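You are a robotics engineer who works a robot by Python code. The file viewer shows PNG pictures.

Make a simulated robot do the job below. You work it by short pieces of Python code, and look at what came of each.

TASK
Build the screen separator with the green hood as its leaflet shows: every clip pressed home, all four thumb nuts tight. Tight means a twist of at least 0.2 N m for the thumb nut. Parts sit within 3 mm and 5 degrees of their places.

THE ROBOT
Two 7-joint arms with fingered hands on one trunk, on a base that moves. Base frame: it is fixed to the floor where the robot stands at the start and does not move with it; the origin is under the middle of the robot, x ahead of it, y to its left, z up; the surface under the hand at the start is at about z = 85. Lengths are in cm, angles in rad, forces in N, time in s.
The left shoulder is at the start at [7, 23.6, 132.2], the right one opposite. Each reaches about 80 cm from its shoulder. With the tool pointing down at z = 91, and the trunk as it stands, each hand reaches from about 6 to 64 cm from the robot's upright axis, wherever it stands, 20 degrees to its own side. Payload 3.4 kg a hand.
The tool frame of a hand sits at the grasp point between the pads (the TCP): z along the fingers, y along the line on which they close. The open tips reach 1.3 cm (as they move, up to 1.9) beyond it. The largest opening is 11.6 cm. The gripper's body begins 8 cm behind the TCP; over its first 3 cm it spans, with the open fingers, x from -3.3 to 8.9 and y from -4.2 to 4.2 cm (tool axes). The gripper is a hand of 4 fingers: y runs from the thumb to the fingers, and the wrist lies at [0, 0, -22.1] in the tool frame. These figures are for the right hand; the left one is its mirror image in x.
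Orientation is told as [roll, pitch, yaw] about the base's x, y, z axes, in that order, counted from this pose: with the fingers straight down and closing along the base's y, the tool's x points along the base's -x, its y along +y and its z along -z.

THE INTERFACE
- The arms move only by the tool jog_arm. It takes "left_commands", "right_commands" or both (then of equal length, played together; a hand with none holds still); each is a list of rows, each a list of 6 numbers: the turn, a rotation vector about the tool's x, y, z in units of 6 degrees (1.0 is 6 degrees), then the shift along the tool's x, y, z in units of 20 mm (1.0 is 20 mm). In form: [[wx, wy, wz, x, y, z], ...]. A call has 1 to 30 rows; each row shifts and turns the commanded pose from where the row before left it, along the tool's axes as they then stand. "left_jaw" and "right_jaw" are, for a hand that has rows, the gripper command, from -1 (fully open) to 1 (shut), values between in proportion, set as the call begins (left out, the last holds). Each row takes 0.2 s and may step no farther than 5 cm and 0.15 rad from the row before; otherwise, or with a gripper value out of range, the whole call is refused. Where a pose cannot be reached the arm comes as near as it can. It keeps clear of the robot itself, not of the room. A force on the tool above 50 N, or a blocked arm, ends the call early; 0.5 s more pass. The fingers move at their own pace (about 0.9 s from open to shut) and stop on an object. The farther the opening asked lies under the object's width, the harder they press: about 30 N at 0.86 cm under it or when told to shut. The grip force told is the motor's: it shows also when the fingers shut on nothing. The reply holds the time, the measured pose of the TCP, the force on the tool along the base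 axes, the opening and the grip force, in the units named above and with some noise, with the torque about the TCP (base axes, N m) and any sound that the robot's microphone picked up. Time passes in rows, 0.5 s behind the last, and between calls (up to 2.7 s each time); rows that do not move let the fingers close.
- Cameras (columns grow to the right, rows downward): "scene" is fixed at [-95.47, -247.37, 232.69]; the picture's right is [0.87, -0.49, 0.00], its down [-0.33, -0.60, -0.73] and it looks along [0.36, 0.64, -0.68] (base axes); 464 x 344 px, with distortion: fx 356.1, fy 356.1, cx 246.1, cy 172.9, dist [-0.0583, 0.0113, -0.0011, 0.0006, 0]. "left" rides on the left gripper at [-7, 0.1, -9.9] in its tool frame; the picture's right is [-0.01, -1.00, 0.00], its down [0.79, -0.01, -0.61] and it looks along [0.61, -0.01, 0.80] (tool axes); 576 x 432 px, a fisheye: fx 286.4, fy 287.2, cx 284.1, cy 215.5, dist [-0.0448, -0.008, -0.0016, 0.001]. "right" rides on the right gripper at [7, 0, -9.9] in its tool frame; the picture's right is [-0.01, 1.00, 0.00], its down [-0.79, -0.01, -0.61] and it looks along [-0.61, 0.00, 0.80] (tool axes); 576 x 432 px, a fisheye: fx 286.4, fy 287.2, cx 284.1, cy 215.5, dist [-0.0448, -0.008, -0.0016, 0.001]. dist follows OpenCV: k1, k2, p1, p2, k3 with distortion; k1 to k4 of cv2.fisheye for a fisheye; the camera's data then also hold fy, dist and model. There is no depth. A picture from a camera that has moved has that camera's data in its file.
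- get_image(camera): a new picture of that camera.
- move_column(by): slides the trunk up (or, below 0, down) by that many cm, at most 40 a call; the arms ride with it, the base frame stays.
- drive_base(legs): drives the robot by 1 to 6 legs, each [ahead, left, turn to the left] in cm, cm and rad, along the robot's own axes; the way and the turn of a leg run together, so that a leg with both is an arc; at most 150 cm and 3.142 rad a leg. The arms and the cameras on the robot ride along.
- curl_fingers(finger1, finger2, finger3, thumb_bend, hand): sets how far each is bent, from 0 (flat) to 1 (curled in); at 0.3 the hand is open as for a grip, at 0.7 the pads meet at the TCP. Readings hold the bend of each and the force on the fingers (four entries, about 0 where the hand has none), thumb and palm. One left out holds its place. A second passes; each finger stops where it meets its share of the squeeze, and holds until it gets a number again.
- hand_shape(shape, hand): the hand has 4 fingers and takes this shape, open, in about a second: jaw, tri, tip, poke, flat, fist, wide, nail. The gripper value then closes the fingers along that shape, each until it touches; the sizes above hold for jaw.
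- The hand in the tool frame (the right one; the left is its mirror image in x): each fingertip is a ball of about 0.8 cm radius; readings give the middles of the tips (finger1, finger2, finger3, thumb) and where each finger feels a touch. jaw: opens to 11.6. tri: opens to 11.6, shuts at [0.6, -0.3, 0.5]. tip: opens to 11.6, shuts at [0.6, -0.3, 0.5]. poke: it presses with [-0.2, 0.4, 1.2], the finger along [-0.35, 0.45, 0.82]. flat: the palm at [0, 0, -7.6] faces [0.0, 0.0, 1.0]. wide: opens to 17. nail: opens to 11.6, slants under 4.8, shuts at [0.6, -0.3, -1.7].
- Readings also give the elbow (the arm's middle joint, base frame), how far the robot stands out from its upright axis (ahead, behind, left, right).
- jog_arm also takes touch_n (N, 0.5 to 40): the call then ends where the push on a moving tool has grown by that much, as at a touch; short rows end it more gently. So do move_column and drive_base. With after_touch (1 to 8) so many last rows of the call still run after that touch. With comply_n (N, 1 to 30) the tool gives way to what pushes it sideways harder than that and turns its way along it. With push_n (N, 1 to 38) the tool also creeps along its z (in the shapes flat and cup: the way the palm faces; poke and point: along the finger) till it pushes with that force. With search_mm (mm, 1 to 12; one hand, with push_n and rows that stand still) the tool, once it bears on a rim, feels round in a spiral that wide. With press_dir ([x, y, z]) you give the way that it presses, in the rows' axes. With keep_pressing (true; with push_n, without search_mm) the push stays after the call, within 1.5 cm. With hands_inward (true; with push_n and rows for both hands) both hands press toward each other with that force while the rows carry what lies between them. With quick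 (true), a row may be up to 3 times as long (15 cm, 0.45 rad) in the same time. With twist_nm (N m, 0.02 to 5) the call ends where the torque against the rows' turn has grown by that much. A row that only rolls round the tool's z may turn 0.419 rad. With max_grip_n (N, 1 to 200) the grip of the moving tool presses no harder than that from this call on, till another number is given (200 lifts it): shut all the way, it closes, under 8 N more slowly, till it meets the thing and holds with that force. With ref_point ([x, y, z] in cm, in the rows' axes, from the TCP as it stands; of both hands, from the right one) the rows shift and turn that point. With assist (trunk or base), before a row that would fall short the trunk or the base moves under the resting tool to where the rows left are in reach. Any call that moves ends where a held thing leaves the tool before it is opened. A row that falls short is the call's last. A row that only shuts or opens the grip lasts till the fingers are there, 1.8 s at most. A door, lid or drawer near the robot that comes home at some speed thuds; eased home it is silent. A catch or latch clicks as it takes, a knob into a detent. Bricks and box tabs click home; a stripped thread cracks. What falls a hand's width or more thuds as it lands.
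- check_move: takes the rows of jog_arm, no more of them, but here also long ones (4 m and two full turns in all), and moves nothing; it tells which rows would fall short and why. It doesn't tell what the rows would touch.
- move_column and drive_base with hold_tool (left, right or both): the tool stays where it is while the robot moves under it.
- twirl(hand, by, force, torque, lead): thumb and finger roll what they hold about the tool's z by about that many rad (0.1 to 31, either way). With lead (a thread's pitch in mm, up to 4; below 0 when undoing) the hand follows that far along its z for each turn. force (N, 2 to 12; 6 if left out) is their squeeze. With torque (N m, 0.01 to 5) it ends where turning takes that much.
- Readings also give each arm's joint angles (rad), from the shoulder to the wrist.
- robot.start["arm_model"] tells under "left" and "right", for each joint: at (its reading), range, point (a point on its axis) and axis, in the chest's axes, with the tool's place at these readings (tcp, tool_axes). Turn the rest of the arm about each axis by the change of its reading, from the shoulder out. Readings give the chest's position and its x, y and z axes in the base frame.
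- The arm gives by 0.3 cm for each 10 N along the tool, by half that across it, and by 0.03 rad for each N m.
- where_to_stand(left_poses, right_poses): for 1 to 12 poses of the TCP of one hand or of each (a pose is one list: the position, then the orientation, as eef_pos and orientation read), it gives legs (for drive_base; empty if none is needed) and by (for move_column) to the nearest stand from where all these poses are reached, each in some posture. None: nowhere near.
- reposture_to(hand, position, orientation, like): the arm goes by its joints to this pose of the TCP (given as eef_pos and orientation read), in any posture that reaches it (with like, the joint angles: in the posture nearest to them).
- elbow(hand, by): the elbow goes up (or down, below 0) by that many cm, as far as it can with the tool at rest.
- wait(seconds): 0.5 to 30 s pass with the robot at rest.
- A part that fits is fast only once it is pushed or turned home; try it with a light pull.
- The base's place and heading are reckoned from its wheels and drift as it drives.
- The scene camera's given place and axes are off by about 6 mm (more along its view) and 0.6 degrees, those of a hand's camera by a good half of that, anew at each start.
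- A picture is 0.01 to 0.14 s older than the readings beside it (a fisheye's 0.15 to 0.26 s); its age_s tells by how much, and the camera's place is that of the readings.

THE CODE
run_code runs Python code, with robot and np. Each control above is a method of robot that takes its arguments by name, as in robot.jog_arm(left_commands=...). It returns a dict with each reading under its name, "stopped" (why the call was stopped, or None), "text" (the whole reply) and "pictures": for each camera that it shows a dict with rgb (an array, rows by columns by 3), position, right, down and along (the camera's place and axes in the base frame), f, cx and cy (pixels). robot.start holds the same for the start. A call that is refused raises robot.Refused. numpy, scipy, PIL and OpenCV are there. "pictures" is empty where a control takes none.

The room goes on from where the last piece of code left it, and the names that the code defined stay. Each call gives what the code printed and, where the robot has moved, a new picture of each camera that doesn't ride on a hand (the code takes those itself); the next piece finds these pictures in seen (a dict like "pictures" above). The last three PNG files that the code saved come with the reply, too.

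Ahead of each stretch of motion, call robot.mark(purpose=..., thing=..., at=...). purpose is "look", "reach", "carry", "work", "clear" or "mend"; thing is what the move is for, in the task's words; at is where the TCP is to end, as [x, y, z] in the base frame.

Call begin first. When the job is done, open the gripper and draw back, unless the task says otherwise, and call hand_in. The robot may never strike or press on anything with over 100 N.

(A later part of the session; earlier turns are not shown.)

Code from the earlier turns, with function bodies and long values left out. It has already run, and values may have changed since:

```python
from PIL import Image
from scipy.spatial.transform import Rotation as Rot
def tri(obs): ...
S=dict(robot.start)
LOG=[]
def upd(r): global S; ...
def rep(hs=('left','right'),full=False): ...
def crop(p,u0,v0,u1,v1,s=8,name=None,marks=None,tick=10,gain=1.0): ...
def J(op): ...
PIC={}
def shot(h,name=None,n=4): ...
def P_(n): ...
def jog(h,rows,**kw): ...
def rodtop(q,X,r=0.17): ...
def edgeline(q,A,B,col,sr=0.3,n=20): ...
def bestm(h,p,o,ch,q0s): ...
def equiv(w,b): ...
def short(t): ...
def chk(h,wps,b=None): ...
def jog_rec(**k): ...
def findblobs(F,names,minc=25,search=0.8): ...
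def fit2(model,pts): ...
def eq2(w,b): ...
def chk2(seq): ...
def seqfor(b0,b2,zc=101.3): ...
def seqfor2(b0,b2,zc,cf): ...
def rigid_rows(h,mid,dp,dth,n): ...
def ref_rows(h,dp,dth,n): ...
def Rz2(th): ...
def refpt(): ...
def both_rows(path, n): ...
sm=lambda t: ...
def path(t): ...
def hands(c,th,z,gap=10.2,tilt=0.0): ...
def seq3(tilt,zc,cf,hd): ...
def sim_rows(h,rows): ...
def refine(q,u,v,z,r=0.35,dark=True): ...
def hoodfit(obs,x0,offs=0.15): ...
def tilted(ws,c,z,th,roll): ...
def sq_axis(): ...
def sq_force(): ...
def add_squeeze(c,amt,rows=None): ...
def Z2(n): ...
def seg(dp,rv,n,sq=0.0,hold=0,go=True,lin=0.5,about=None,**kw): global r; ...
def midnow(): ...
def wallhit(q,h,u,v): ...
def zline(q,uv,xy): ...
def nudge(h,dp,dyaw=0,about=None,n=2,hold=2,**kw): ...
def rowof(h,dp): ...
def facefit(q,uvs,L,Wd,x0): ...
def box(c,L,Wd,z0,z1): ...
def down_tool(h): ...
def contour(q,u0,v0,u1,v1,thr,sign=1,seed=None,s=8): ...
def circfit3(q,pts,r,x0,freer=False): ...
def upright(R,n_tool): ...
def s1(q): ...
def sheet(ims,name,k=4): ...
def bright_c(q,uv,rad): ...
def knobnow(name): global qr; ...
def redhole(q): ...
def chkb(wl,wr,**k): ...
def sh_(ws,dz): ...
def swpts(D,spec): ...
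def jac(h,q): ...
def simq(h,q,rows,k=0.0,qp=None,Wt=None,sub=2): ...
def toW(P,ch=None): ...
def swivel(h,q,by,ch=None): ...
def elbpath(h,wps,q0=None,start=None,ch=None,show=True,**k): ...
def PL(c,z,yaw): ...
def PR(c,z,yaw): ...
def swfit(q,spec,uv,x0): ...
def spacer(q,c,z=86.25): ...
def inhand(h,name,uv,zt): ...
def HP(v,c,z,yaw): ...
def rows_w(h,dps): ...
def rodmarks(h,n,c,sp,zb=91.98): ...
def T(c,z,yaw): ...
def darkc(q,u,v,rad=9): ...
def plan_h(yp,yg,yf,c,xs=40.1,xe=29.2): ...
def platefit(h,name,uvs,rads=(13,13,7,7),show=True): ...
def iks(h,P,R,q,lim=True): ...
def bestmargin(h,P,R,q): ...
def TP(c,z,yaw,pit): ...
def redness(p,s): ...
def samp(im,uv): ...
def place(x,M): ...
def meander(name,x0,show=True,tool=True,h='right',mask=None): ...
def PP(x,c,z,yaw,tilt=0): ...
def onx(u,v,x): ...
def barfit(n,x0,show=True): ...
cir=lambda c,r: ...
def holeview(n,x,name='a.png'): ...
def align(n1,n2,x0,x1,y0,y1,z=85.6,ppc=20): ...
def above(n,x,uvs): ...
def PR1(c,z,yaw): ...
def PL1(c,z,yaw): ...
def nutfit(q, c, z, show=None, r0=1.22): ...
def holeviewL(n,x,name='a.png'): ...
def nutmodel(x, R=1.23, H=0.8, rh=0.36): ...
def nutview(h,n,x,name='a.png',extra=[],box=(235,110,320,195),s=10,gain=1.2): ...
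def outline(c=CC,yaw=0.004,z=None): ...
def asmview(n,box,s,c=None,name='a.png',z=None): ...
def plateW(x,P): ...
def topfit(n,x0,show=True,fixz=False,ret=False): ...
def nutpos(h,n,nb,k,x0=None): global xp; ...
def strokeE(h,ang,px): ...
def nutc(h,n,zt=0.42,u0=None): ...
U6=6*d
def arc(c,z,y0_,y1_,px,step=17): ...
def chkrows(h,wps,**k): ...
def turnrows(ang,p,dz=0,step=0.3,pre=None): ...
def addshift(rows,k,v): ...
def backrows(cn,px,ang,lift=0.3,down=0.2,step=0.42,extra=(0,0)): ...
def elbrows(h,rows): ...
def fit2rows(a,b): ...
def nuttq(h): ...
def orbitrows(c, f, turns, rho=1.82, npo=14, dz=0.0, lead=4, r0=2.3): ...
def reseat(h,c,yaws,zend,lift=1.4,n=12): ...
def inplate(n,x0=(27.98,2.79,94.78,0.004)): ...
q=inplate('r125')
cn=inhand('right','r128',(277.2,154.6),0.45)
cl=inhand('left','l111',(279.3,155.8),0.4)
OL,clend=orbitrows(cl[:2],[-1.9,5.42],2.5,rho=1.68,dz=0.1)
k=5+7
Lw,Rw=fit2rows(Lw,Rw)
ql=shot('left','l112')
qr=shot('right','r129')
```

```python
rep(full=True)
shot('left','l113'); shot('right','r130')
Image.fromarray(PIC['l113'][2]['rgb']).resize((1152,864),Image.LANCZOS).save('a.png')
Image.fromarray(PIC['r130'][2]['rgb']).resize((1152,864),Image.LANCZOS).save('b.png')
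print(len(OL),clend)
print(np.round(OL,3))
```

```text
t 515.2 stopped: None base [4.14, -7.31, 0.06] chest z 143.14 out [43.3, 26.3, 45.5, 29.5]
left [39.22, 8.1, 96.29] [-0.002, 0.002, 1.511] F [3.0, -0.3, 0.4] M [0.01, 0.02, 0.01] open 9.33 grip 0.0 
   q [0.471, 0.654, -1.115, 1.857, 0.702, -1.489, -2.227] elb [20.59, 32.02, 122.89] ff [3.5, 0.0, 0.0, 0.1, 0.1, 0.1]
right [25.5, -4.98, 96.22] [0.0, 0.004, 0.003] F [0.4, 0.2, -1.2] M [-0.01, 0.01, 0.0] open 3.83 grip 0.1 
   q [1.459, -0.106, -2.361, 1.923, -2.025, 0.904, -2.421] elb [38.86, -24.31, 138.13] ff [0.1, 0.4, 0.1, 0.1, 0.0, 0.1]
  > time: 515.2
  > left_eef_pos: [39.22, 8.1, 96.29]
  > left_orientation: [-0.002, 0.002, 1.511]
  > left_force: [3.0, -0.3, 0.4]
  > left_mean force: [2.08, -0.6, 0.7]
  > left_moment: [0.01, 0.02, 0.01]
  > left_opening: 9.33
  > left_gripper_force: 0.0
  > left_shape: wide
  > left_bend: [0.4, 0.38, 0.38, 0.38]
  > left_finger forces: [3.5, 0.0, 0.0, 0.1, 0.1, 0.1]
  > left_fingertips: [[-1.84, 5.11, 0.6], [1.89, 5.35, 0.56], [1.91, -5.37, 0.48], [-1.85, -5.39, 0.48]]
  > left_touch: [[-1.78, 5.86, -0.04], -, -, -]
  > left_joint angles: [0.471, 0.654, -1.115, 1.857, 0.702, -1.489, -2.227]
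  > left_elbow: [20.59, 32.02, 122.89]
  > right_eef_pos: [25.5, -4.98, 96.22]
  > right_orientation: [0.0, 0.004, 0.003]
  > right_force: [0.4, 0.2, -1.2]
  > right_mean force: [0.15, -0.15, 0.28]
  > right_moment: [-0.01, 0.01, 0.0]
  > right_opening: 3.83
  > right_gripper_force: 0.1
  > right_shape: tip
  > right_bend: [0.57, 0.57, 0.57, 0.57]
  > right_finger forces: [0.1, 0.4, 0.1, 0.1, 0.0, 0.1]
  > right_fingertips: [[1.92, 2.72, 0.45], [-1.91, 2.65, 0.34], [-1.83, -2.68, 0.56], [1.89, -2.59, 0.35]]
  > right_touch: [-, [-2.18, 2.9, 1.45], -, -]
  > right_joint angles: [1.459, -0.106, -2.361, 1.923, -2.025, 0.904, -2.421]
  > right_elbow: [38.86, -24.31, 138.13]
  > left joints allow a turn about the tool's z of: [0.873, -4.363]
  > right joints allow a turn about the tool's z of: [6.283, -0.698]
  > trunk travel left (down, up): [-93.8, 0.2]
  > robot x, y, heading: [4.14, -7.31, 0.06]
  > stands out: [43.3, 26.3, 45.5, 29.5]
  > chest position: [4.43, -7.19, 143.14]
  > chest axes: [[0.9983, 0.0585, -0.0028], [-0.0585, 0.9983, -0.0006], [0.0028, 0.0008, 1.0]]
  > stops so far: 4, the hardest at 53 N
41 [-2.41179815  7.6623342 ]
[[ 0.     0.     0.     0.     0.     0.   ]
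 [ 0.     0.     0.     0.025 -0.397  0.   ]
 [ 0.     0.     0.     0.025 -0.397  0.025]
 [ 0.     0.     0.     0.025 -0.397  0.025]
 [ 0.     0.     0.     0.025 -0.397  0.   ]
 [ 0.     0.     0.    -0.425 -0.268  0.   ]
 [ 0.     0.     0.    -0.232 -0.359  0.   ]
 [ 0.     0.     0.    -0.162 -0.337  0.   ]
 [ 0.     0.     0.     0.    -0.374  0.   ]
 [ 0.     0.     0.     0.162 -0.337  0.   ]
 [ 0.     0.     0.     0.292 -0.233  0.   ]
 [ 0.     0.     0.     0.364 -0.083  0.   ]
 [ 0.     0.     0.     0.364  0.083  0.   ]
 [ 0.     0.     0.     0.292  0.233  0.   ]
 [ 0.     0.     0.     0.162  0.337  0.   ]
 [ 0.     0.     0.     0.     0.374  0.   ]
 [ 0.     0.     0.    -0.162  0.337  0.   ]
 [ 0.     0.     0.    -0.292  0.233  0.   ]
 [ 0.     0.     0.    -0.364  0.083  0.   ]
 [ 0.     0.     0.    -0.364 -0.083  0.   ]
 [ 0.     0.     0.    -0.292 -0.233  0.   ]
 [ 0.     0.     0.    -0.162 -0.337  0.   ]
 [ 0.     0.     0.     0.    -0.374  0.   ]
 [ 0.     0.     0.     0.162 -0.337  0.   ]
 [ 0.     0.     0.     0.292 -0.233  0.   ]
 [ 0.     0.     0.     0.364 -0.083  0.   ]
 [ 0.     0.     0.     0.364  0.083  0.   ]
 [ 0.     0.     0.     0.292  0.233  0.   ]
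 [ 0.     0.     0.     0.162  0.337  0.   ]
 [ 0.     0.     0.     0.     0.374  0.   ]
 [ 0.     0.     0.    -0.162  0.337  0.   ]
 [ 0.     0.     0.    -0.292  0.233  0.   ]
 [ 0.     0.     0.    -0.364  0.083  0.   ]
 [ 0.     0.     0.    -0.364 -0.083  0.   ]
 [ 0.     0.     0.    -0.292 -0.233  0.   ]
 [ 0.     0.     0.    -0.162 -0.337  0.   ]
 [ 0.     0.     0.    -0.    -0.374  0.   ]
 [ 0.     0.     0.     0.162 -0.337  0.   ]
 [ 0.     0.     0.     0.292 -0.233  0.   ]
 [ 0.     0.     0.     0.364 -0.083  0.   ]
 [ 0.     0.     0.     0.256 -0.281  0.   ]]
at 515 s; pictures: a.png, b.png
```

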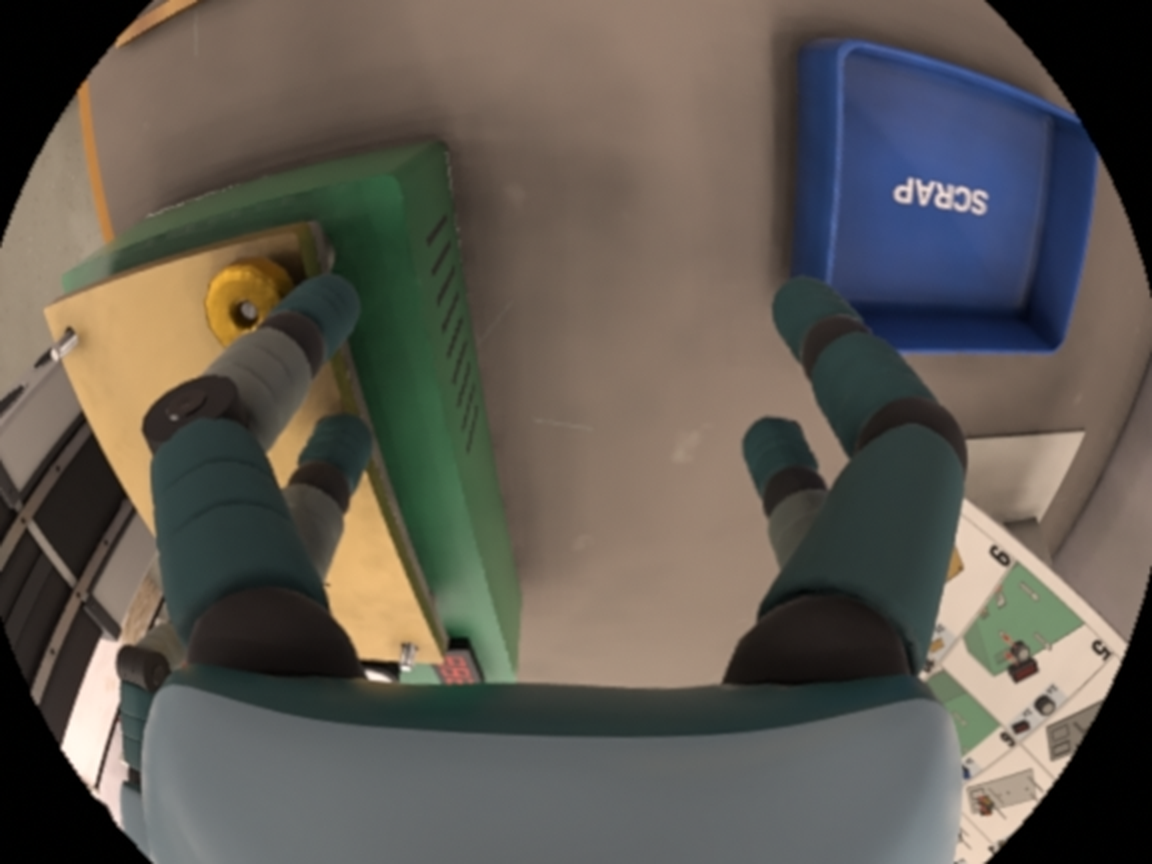

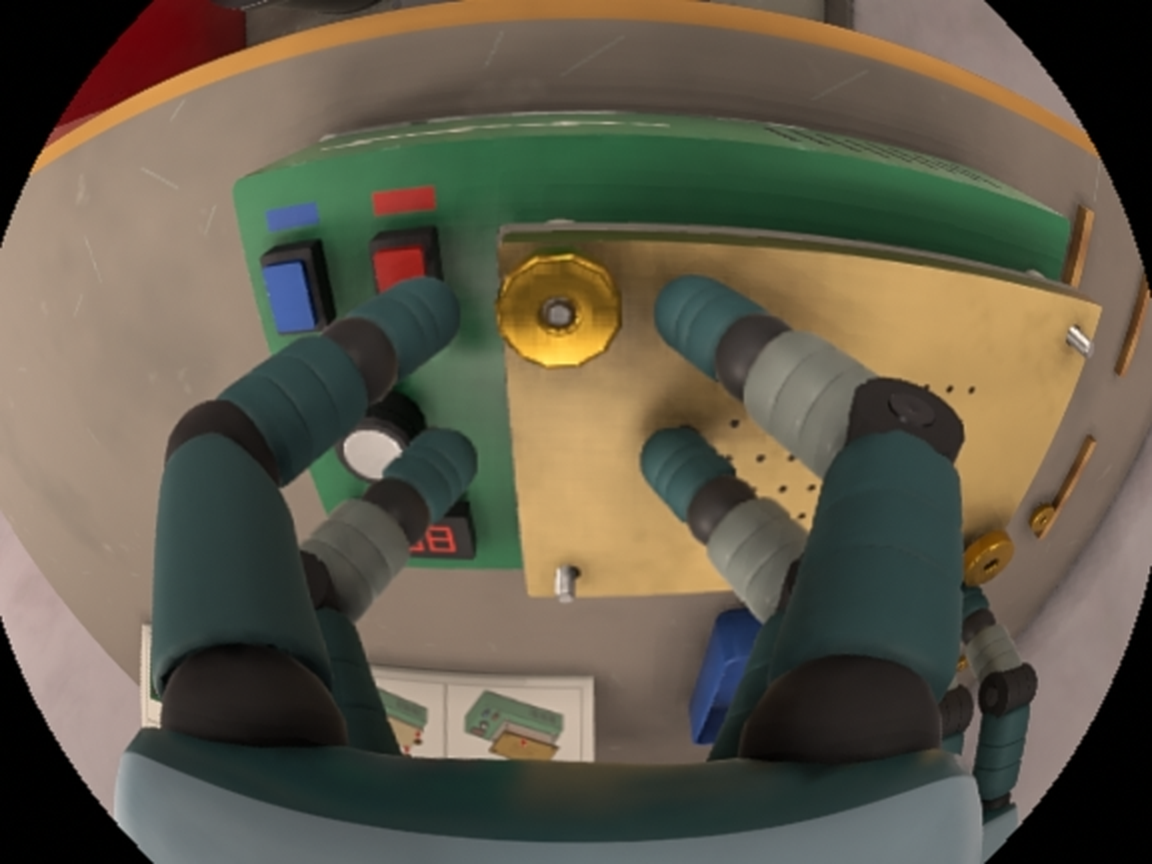

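```python
robot.mark(purpose="work",thing="thumb nut on rod C",at=[39.9,8.6,96.3])
jog('left',OL[12:]+[[0.]*6]); rep(('left',))
shot('left','l114'); shot('right','r131')
a=crop(P_('l114'),80,110,200,210,s=8); b=crop(P_('l113'),80,110,200,210,s=8)
Image.fromarray(np.hstack([b,a])).save('a.png')
a=crop(P_('r131'),465,245,535,315,s=12); b=crop(P_('r130'),465,245,535,315,s=12)
Image.fromarray(np.hstack([b,a])).save('b.png')
Image.fromarray(PIC['l114'][2]['rgb']).resize((1152,864),Image.LANCZOS).save('c.png')
```

```text
t 521.7 stopped: None base [4.13, -7.31, 0.06] chest z 143.17 out [43.8, 26.3, 45.0, 29.5]
left [39.77, 7.51, 96.18] [-0.004, 0.005, 1.513] F [0.1, 0.3, -0.2] M [-0.03, 0.02, -0.01] open 9.34 grip 0.1 
   q [0.499, 0.634, -1.134, 1.829, 0.712, -1.487, -2.222] elb [21.25, 31.35, 123.03] ff [0.0, 0.0, 0.0, 0.0, 0.0, 0.0]
  > left joints allow a turn about the tool's z of: [0.873, -4.189]
  > stops so far: 4, the hardest at 53 N
at 522 s; pictures: scene, a.png, b.png, c.png
```

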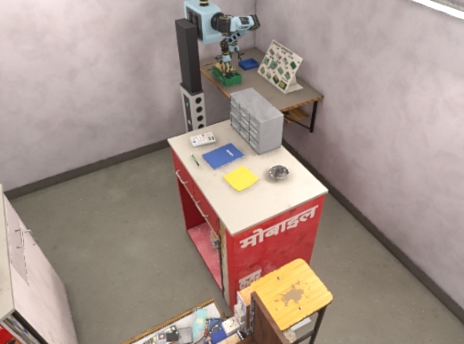

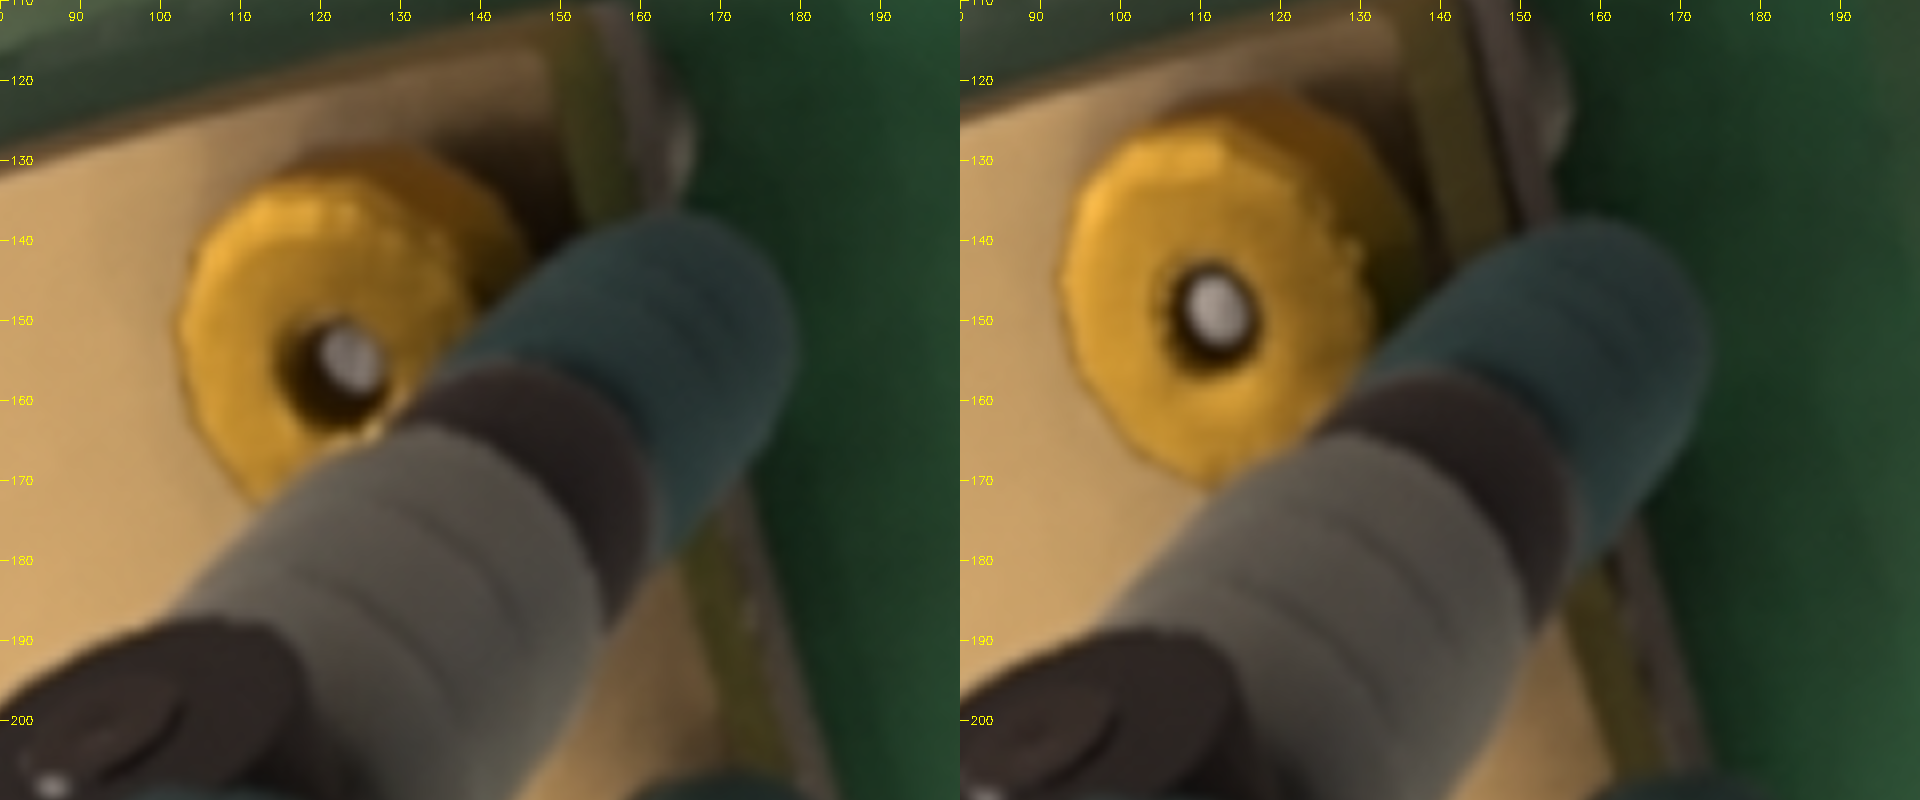

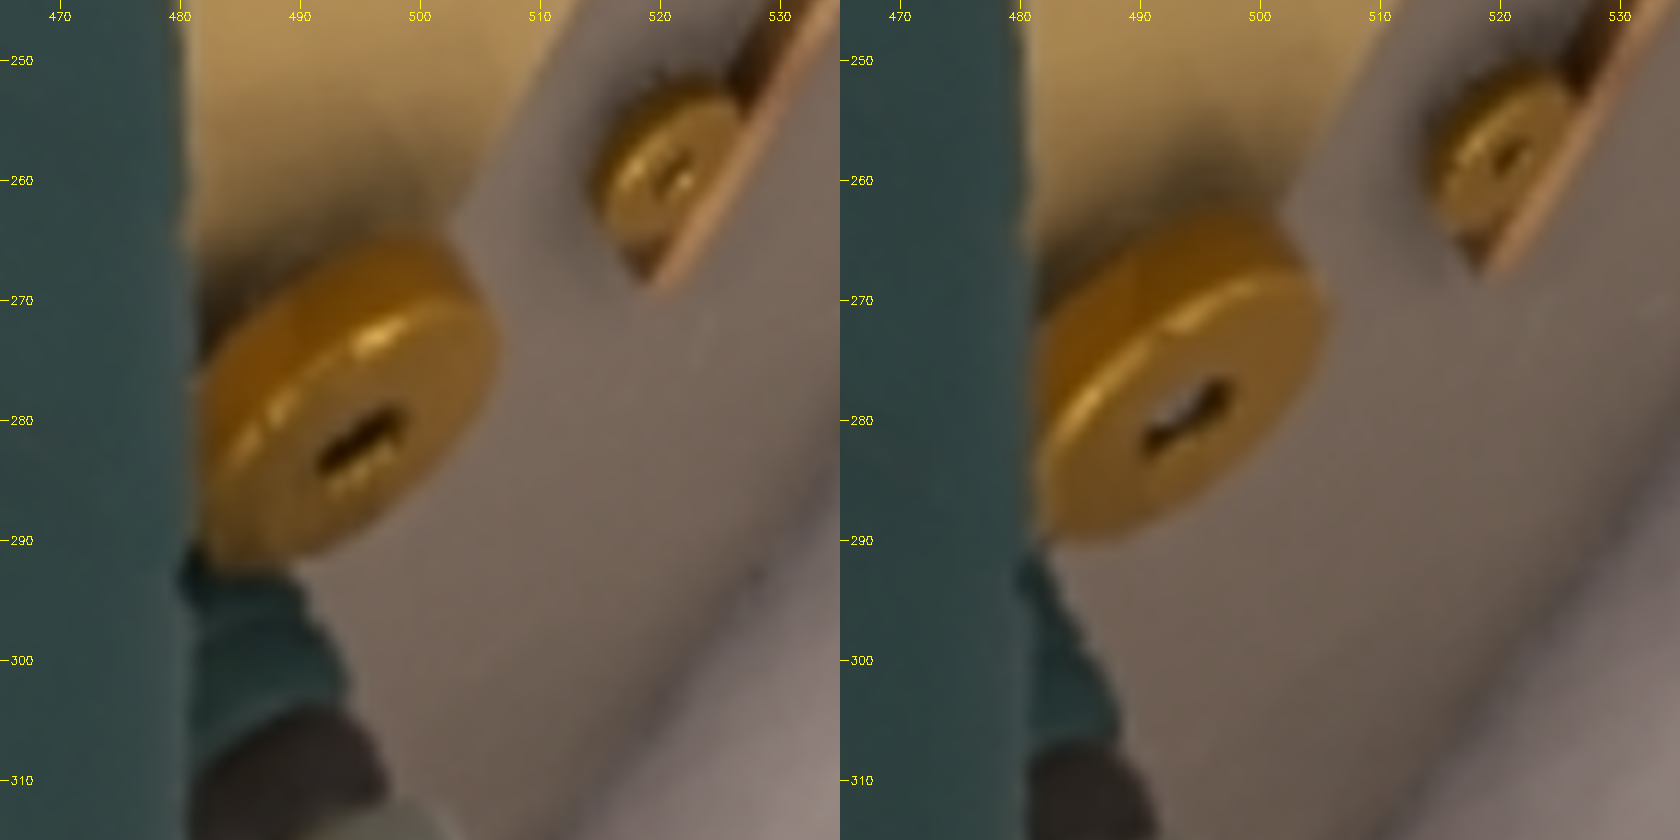

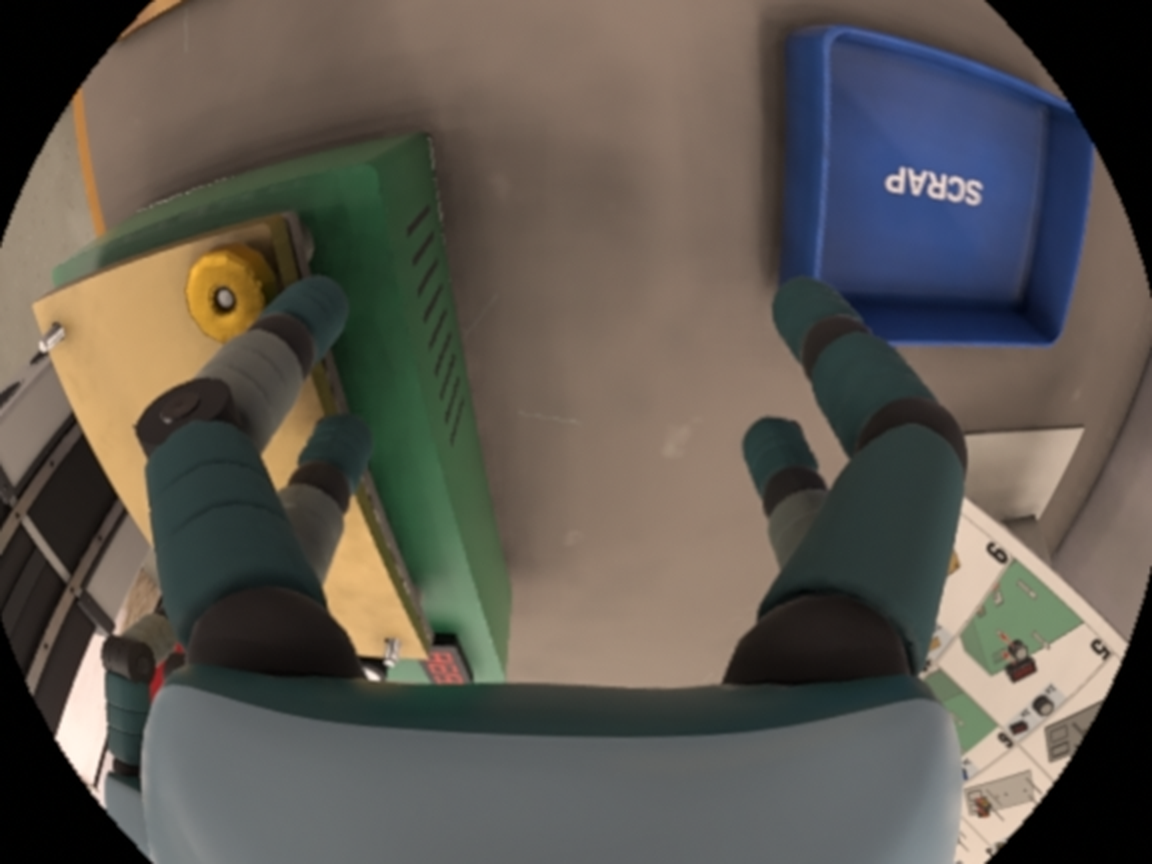

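```python
print(inhand('left','l114',(112.3,148.7),0.38), inhand('left','l113',(124,154.5),0.49))
a=crop(P_('r131'),240,120,320,195,s=12,gain=1.1)
Image.fromarray(a).save('a.png')
a=crop(P_('l114'),85,115,145,175,s=15,gain=1.5); b=crop(P_('l113'),95,120,155,180,s=15,gain=1.5)
Image.fromarray(np.hstack([b,a])).save('b.png')
print(S['left_fingertips'],S['right_fingertips'],S['right_eef_pos'],S['right_touch'])
```

```text
[-2.43847108  7.62001467  0.38      ] [-2.0334062   7.09533473  0.49      ]
[[-1.96, 5.34, 0.44], [1.89, 5.35, 0.56], [1.91, -5.37, 0.48], [-1.85, -5.39, 0.48]] [[1.92, 2.72, 0.45], [-1.97, 2.7, 0.44], [-1.83, -2.68, 0.56], [1.89, -2.59, 0.35]] [25.55, -4.94, 96.19] [None, [-2.18, 2.9, 1.45], None, None]
at 522 s; pictures: a.png, b.png
```

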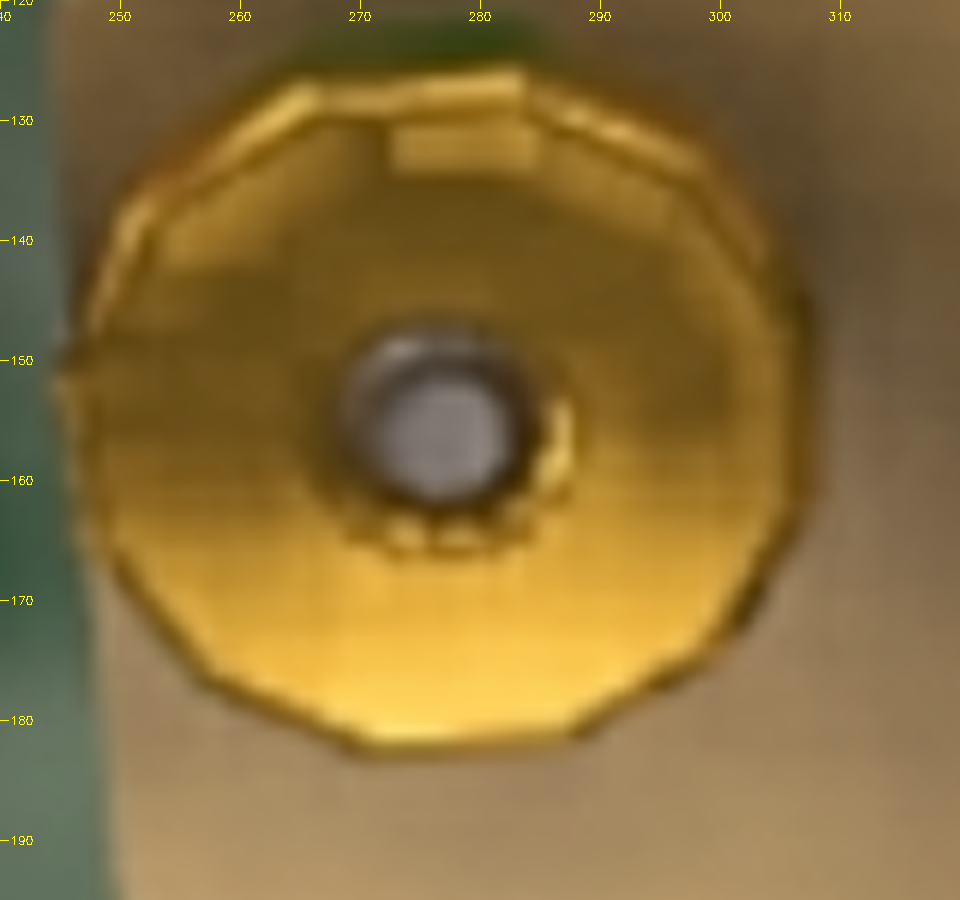

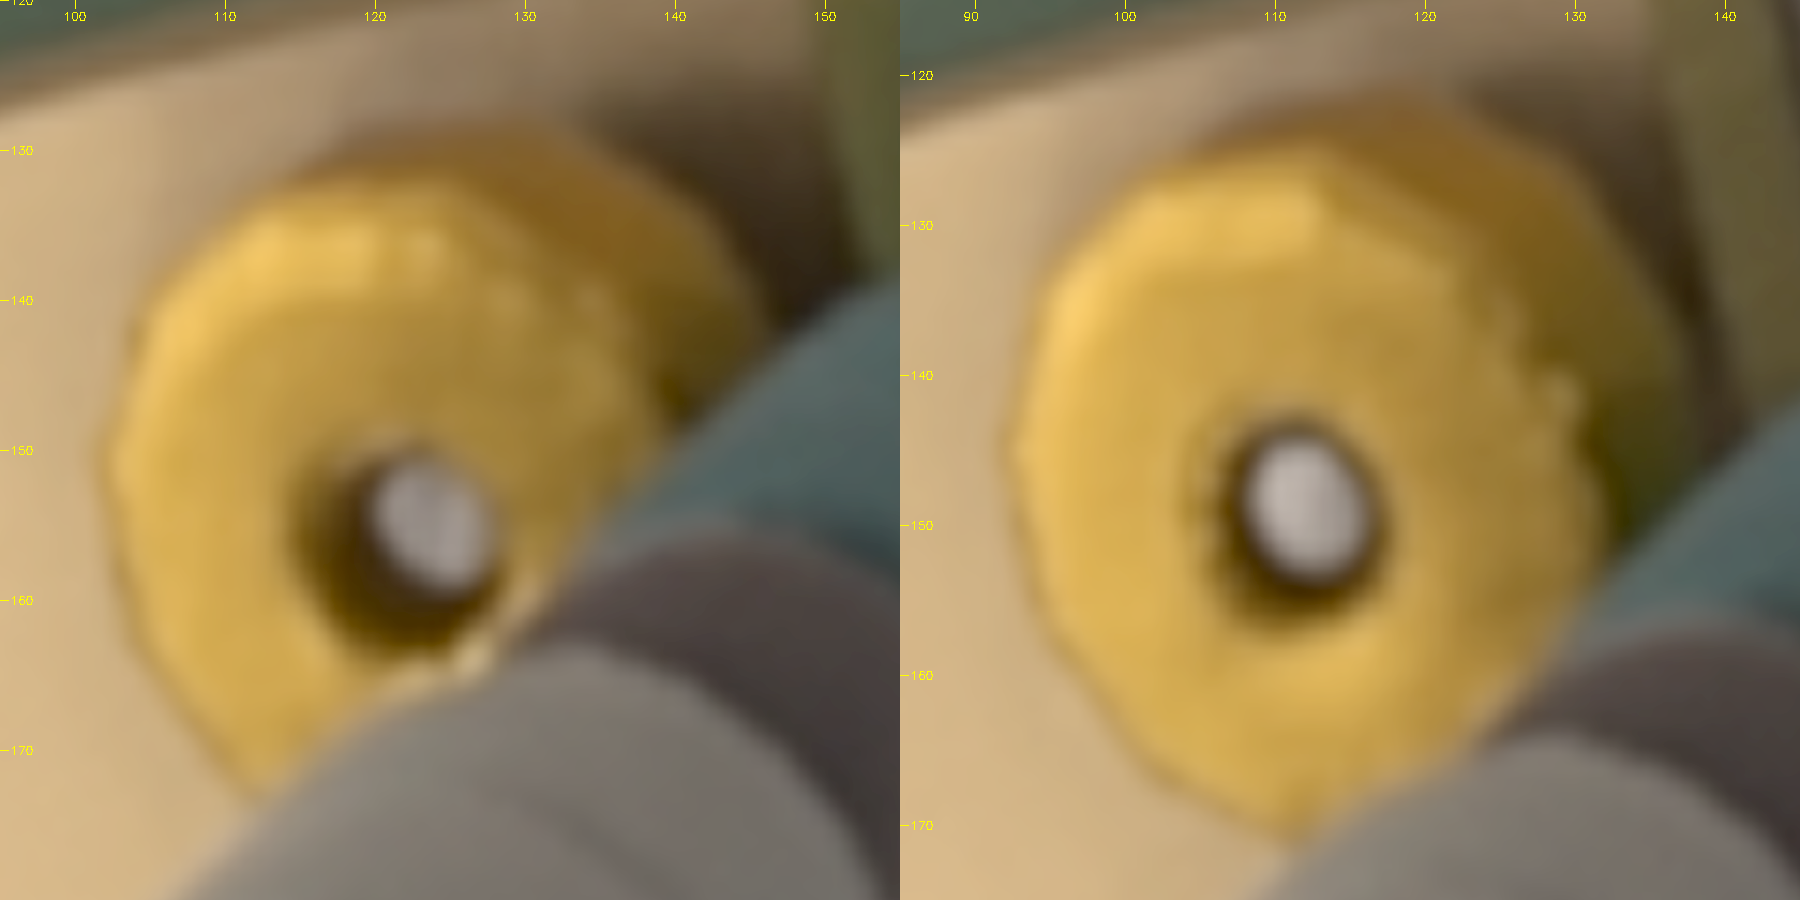

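```python
cn=inhand('right','r131',(277,156.3),0.39); print(cn)
OL2,clend2=orbitrows([-2.43,7.64],[-1.88,5.36],2,rho=1.65,lead=1,dz=0.0); OL2=OL2[1:]
print(len(OL2),clend2)
rr=[[0,0,0,(cn[0]-1.9)/2,(cn[1]-0.04)/2,-0.04]]+[[0.]*6]*4+turnrows(5.9,[1.9,0.04],dz=0.0,step=0.28)
print(len(rr))
la,ra=fit2rows(OL2,rr)
print(robot.check_move(left_commands=la,right_commands=ra)['text'][:600])
```

```text
[1.86716631 0.00075531 0.39      ]
30 [-2.39179815  7.6023342 ]
28
every row is in reach
left fingertips at the last pose, as now bent (base frame): [[34.5, 9.8, 95.6], [34.3, 6.0, 95.6], [45.1, 5.4, 95.6], [45.3, 9.2, 95.6]]
right fingertips at the last pose, as now bent (base frame): [[22.6, -2.5, 95.9], [26.1, -1.0, 95.9], [28.1, -6.0, 95.8], [24.5, -7.4, 95.9]]
at 522 s; pictures: scene
```

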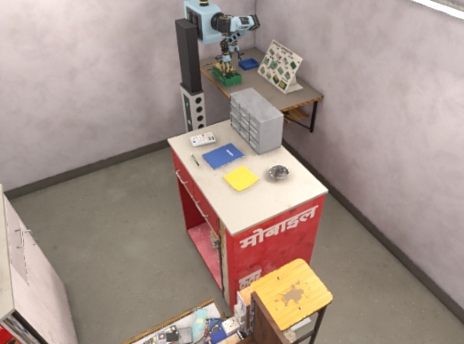

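```python
robot.mark(purpose="work",thing="thumb nuts on rods B and C",at=[25.4,-4.2,96.3])
upd(robot.jog_arm(left_commands=la,right_commands=ra,right_jaw=1,max_grip_n=12,quick=True,twist_nm=0.16)); rep()
print(nuttq('right'))
shot('left','l115'); shot('right','r132')
Image.fromarray(PIC['l115'][2]['rgb']).resize((1152,864),Image.LANCZOS).save('a.png')
Image.fromarray(PIC['r132'][2]['rgb']).resize((1152,864),Image.LANCZOS).save('b.png')
```

```text
t 527.2 stopped: stopped in row 26 (right hand): the held thing left the tool; the commanded pose is now the measured one base [4.13, -7.3, 0.06] chest z 143.16 out [40.4, 26.3, 47.5, 32.2]
left [36.37, 9.42, 95.97] [-0.006, 0.004, 1.513] F [-0.5, 2.5, 1.1] M [0.13, 0.02, -0.21] open 9.36 grip 0.0 
   q [0.424, 0.744, -1.134, 1.955, 0.688, -1.461, -2.19] elb [18.58, 33.63, 123.71] ff [0.0, 0.0, 0.1, 0.0, 0.0, 0.0]
right [23.51, -2.9, 96.95] [0.004, 0.005, 1.471] F [-4.2, 1.1, 9.3] M [-0.08, 0.21, -0.06] open 0.6 grip 12.1 
   q [0.56, 0.234, -1.634, 1.899, -2.592, 1.623, 1.831] elb [26.79, -33.25, 120.05] ff [0.0, 0.1, 0.0, 0.0, 0.0, 0.1]
  > left joints allow a turn about the tool's z of: [1.047, -4.538]
  > right joints allow a turn about the tool's z of: [1.396, -5.585]
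  > stops so far: 4, the hardest at 53 N
  > stopped in row 26 (right hand): the held thing left the tool; the commanded pose is now the measured one
0.019
at 528 s; pictures: scene, a.png, b.png
```

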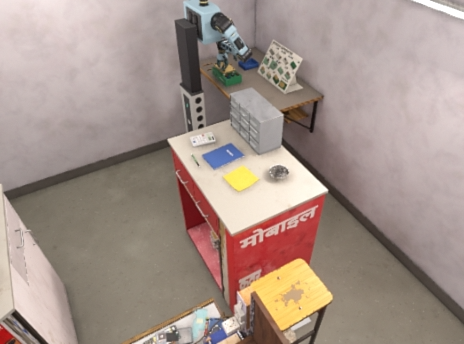

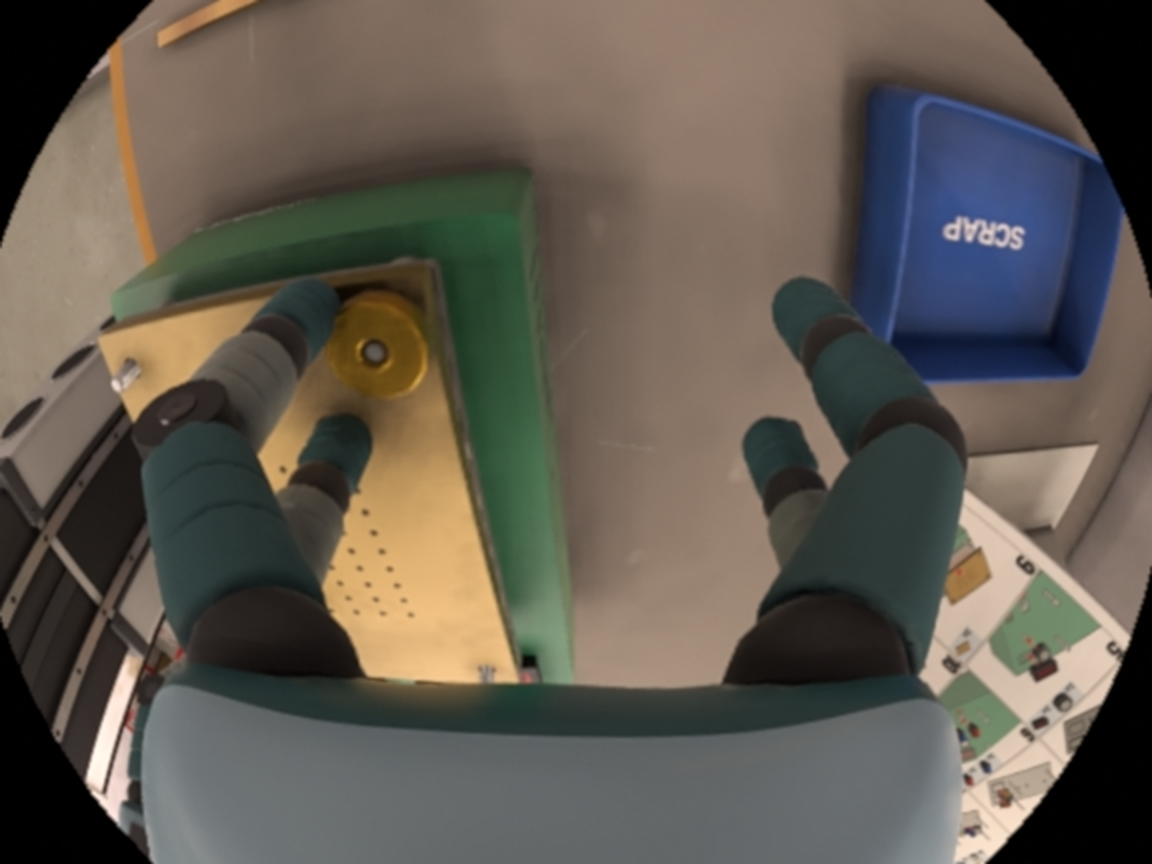

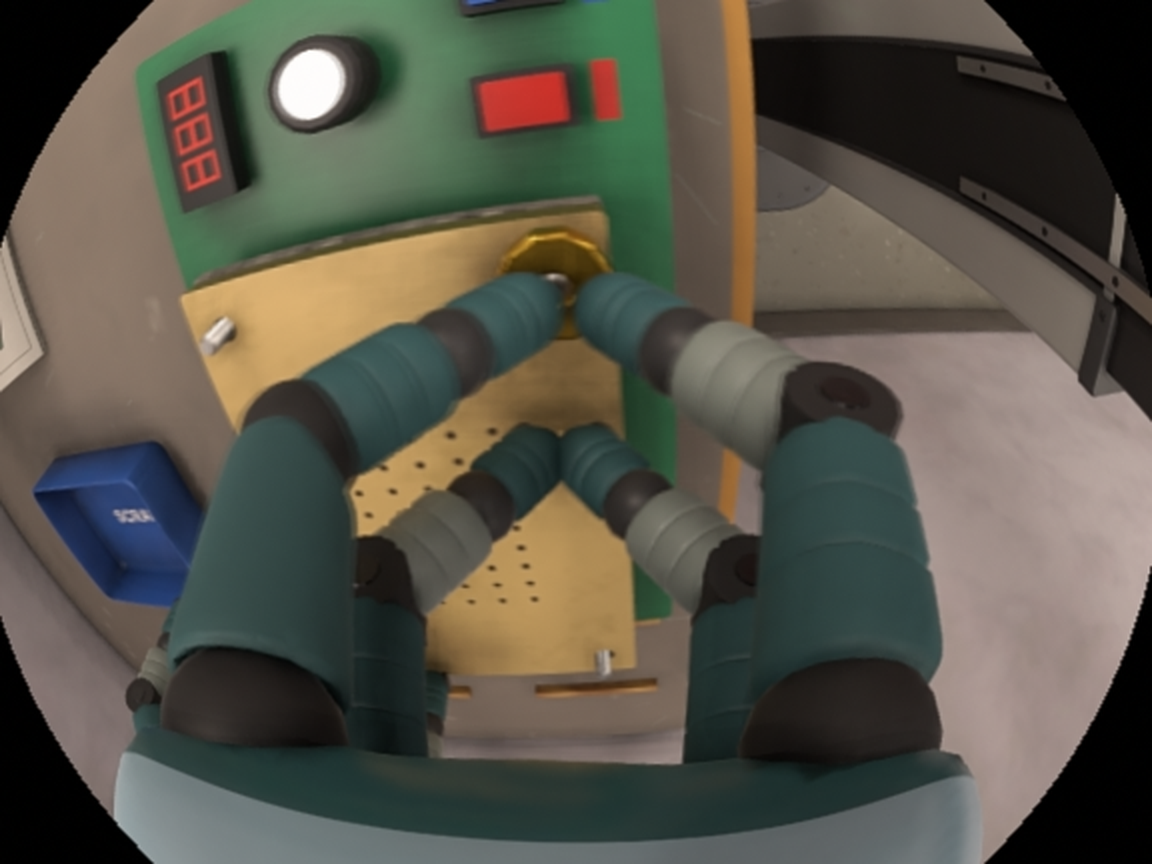

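```python
rep()
print(S['left_fingertips'],S['left_touch'],S['right_fingertips'],S['right_touch'])
last=None
for L in LOG[-260:]:
    for h in ('right','left'):
        if L.get(h+'_gripper_force',0)>3 and L.get(h+'_finger forces') is not None:
            k=(h,round(L['time']))
            if k!=last: print(L['time'],h,L[h+'_shape'],'op',L[h+'_opening'],'g',L[h+'_gripper_force'],L[h+'_finger forces'],'z',L[h+'_eef_pos'][2],'yaw',L[h+'_orientation'][2],'F',L[h+'_force'],L[h+'_touch'])
            last=k
a=crop(P_('r132'),240,105,320,180,s=12,gain=1.2)
b=crop(P_('l115'),150,135,230,210,s=12,gain=1.3)
Image.fromarray(np.hstack([a,b])).save('a.png')
```

```text
t 527.2 stopped: stopped in row 26 (right hand): the held thing left the tool; the commanded pose is now the measured one base [4.13, -7.3, 0.06] chest z 143.16 out [40.4, 26.3, 47.5, 32.2]
left [36.37, 9.42, 95.97] [-0.006, 0.004, 1.513] F [-0.5, 2.5, 1.1] M [0.13, 0.02, -0.21] open 9.36 grip 0.0 
   q [0.424, 0.744, -1.134, 1.955, 0.688, -1.461, -2.19] elb [18.58, 33.63, 123.71] ff [0.0, 0.0, 0.1, 0.0, 0.0, 0.0]
right [23.51, -2.9, 96.95] [0.004, 0.005, 1.471] F [-4.2, 1.1, 9.3] M [-0.08, 0.21, -0.06] open 0.6 grip 12.1 
   q [0.56, 0.234, -1.634, 1.899, -2.592, 1.623, 1.831] elb [26.79, -33.25, 120.05] ff [0.0, 0.1, 0.0, 0.0, 0.0, 0.1]
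  > left joints allow a turn about the tool's z of: [1.047, -4.538]
  > right joints allow a turn about the tool's z of: [1.396, -5.585]
  > stops so far: 4, the hardest at 53 N
  > stopped in row 26 (right hand): the held thing left the tool; the commanded pose is now the measured one
[[-1.86, 5.57, 0.37], [1.89, 5.35, 0.56], [1.91, -5.37, 0.48], [-1.85, -5.39, 0.48]] [[-1.78, 5.86, -0.04], None, None, None] [[1.9, 0.42, -0.12], [-1.92, 0.38, 0.43], [-1.96, -0.38, 0.5], [1.88, -0.71, 0.11]] [None, [-2.18, 2.9, 1.45], None, None]
28.4 left fingers op 4.33 g 7.2 [0.0, 7.5, 7.1, 0.0, 0.0, 0.0] z 86.97 yaw -1.817 F [0.6, -0.1, 1.8] [None, [1.9, 0.78, 0.49], [1.84, -0.83, 0.41], None]
30.9 left fingers op 4.33 g 7.0 [0.0, 7.1, 7.1, 0.0, 0.1, 0.0] z 101.73 yaw -1.817 F [0.9, 0.1, -0.2] [None, [1.91, 0.81, 0.46], [1.86, -0.76, 0.37], None]
35.3 left fingers op 4.33 g 6.5 [0.0, 7.0, 6.9, 0.0, 0.1, 0.0] z 101.53 yaw -1.657 F [-0.2, -0.1, -0.9] [None, [1.9, 0.9, 0.38], [1.88, -0.81, 0.42], None]
37.7 left fingers op 4.33 g 6.9 [0.1, 7.1, 7.0, 0.0, 0.0, 0.1] z 94.19 yaw -1.575 F [0.1, 0.0, 0.1] [None, [1.94, 0.75, 0.33], [1.91, -0.85, 0.42], None]
39.2 left fingers op 4.33 g 8.0 [0.0, 7.8, 7.3, 0.1, 0.0, 0.0] z 88.26 yaw -1.574 F [1.1, 0.6, 3.1] [None, [1.91, 0.77, 0.38], [1.82, -0.77, 0.33], None]
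40.1 left fingers op 4.33 g 7.4 [0.1, 7.0, 8.0, 0.0, 0.0, 0.0] z 88.18 yaw -1.574 F [-0.6, -1.9, 1.7] [None, [1.93, 0.87, 0.44], [1.92, -0.83, 0.39], None]
41.7 left fingers op 4.33 g 9.8 [0.0, 9.1, 10.2, 0.0, 0.0, 0.1] z 87.71 yaw -1.575 F [-0.9, -3.6, 10.9] [None, [1.89, 0.81, 0.42], [1.87, -0.85, 0.43], None]
42.6 left fingers op 4.33 g 7.3 [0.0, 7.2, 7.9, 0.0, 0.0, 0.0] z 87.79 yaw -1.576 F [-0.3, -1.0, 0.4] [None, [1.9, 0.81, 0.39], [1.97, -0.87, 0.37], None]
43.5 left fingers op 4.33 g 7.4 [0.0, 6.9, 6.9, 0.0, 0.0, 0.1] z 87.84 yaw -1.576 F [-0.6, -0.1, -1.6] [None, [1.86, 0.81, 0.41], [1.95, -0.77, 0.36], None]
51.8 left fingers op 5.48 g 7.2 [0.1, 7.4, 7.4, 0.1, 0.1, 0.0] z 87.84 yaw -2.726 F [-0.2, 0.1, -0.1] [None, [1.85, 1.66, 0.46], [1.83, -1.92, 0.5], None]
57.8 left fingers op 5.48 g 7.8 [0.1, 7.2, 7.1, 0.0, 0.1, 0.0] z 93.86 yaw -1.579 F [0.1, 0.0, -3.4] [None, [1.88, 1.69, 0.46], [1.88, -1.88, 0.45], None]
59.1 left fingers op 5.48 g 6.9 [0.1, 7.1, 7.1, 0.0, 0.0, 0.0] z 89.61 yaw -1.57 F [-0.2, -0.6, -2.8] [None, [1.85, 1.61, 0.53], [1.87, -1.94, 0.42], None]
61.0 left fingers op 5.48 g 9.6 [0.0, 9.4, 9.0, 0.1, 0.0, 0.1] z 88.82 yaw -1.57 F [0.9, 0.2, 8.2] [None, [1.92, 1.68, 0.54], [1.84, -1.93, 0.46], None]
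62.6 left fingers op 5.48 g 8.1 [0.1, 8.5, 7.6, 0.0, 0.1, 0.1] z 89.0 yaw -1.57 F [0.9, -2.5, 2.3] [None, [1.91, 1.68, 0.54], [1.92, -1.86, 0.48], None]
63.6 left fingers op 5.48 g 7.0 [0.0, 7.3, 7.3, 0.0, 0.1, 0.1] z 88.99 yaw -1.571 F [0.3, 0.1, -2.4] [None, [2.03, 1.73, 0.58], [1.9, -1.89, 0.56], None]
65.4 left fingers op 5.48 g 8.7 [0.0, 9.5, 8.9, 0.0, 0.0, 0.0] z 88.24 yaw -1.57 F [0.5, 0.5, 8.6] [None, [1.89, 1.67, 0.55], [1.85, -1.94, 0.49], None]
67.1 left fingers op 5.48 g 11.3 [0.1, 12.1, 11.3, 0.0, 0.0, 0.0] z 87.61 yaw -1.57 F [0.2, -0.6, 12.1] [None, [1.9, 1.8, 0.55], [1.95, -2.02, 0.66], None]
68.1 left fingers op 5.48 g 6.6 [0.1, 7.4, 7.0, 0.0, 0.0, 0.1] z 87.95 yaw -1.569 F [-0.2, -1.1, -2.1] [None, [1.88, 1.67, 0.49], [1.96, -1.93, 0.49], None]
68.8 left fingers op 5.48 g 8.3 [0.0, 9.0, 7.6, 0.1, 0.0, 0.0] z 87.7 yaw -1.57 F [0.4, -0.5, 4.9] [None, [1.92, 1.78, 0.5], [1.83, -1.95, 0.5], None]
Traceback (most recent call last):
  File "code333", line 8, in <module>
    if k!=last: print(L['time'],h,L[h+'_shape'],'op',L[h+'_opening'],'g',L[h+'_gripper_force'],L[h+'_finger forces'],'z',L[h+'_eef_pos'][2],'yaw',L[h+'_orientation'][2],'F',L[h+'_force'],L[h+'_touch'])
                                                                                                                                                                                           ~^^^^^^^^^^^^
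KeyError: 'left_touch'
at 528 s; pictures: none, as the robot has not moved
```

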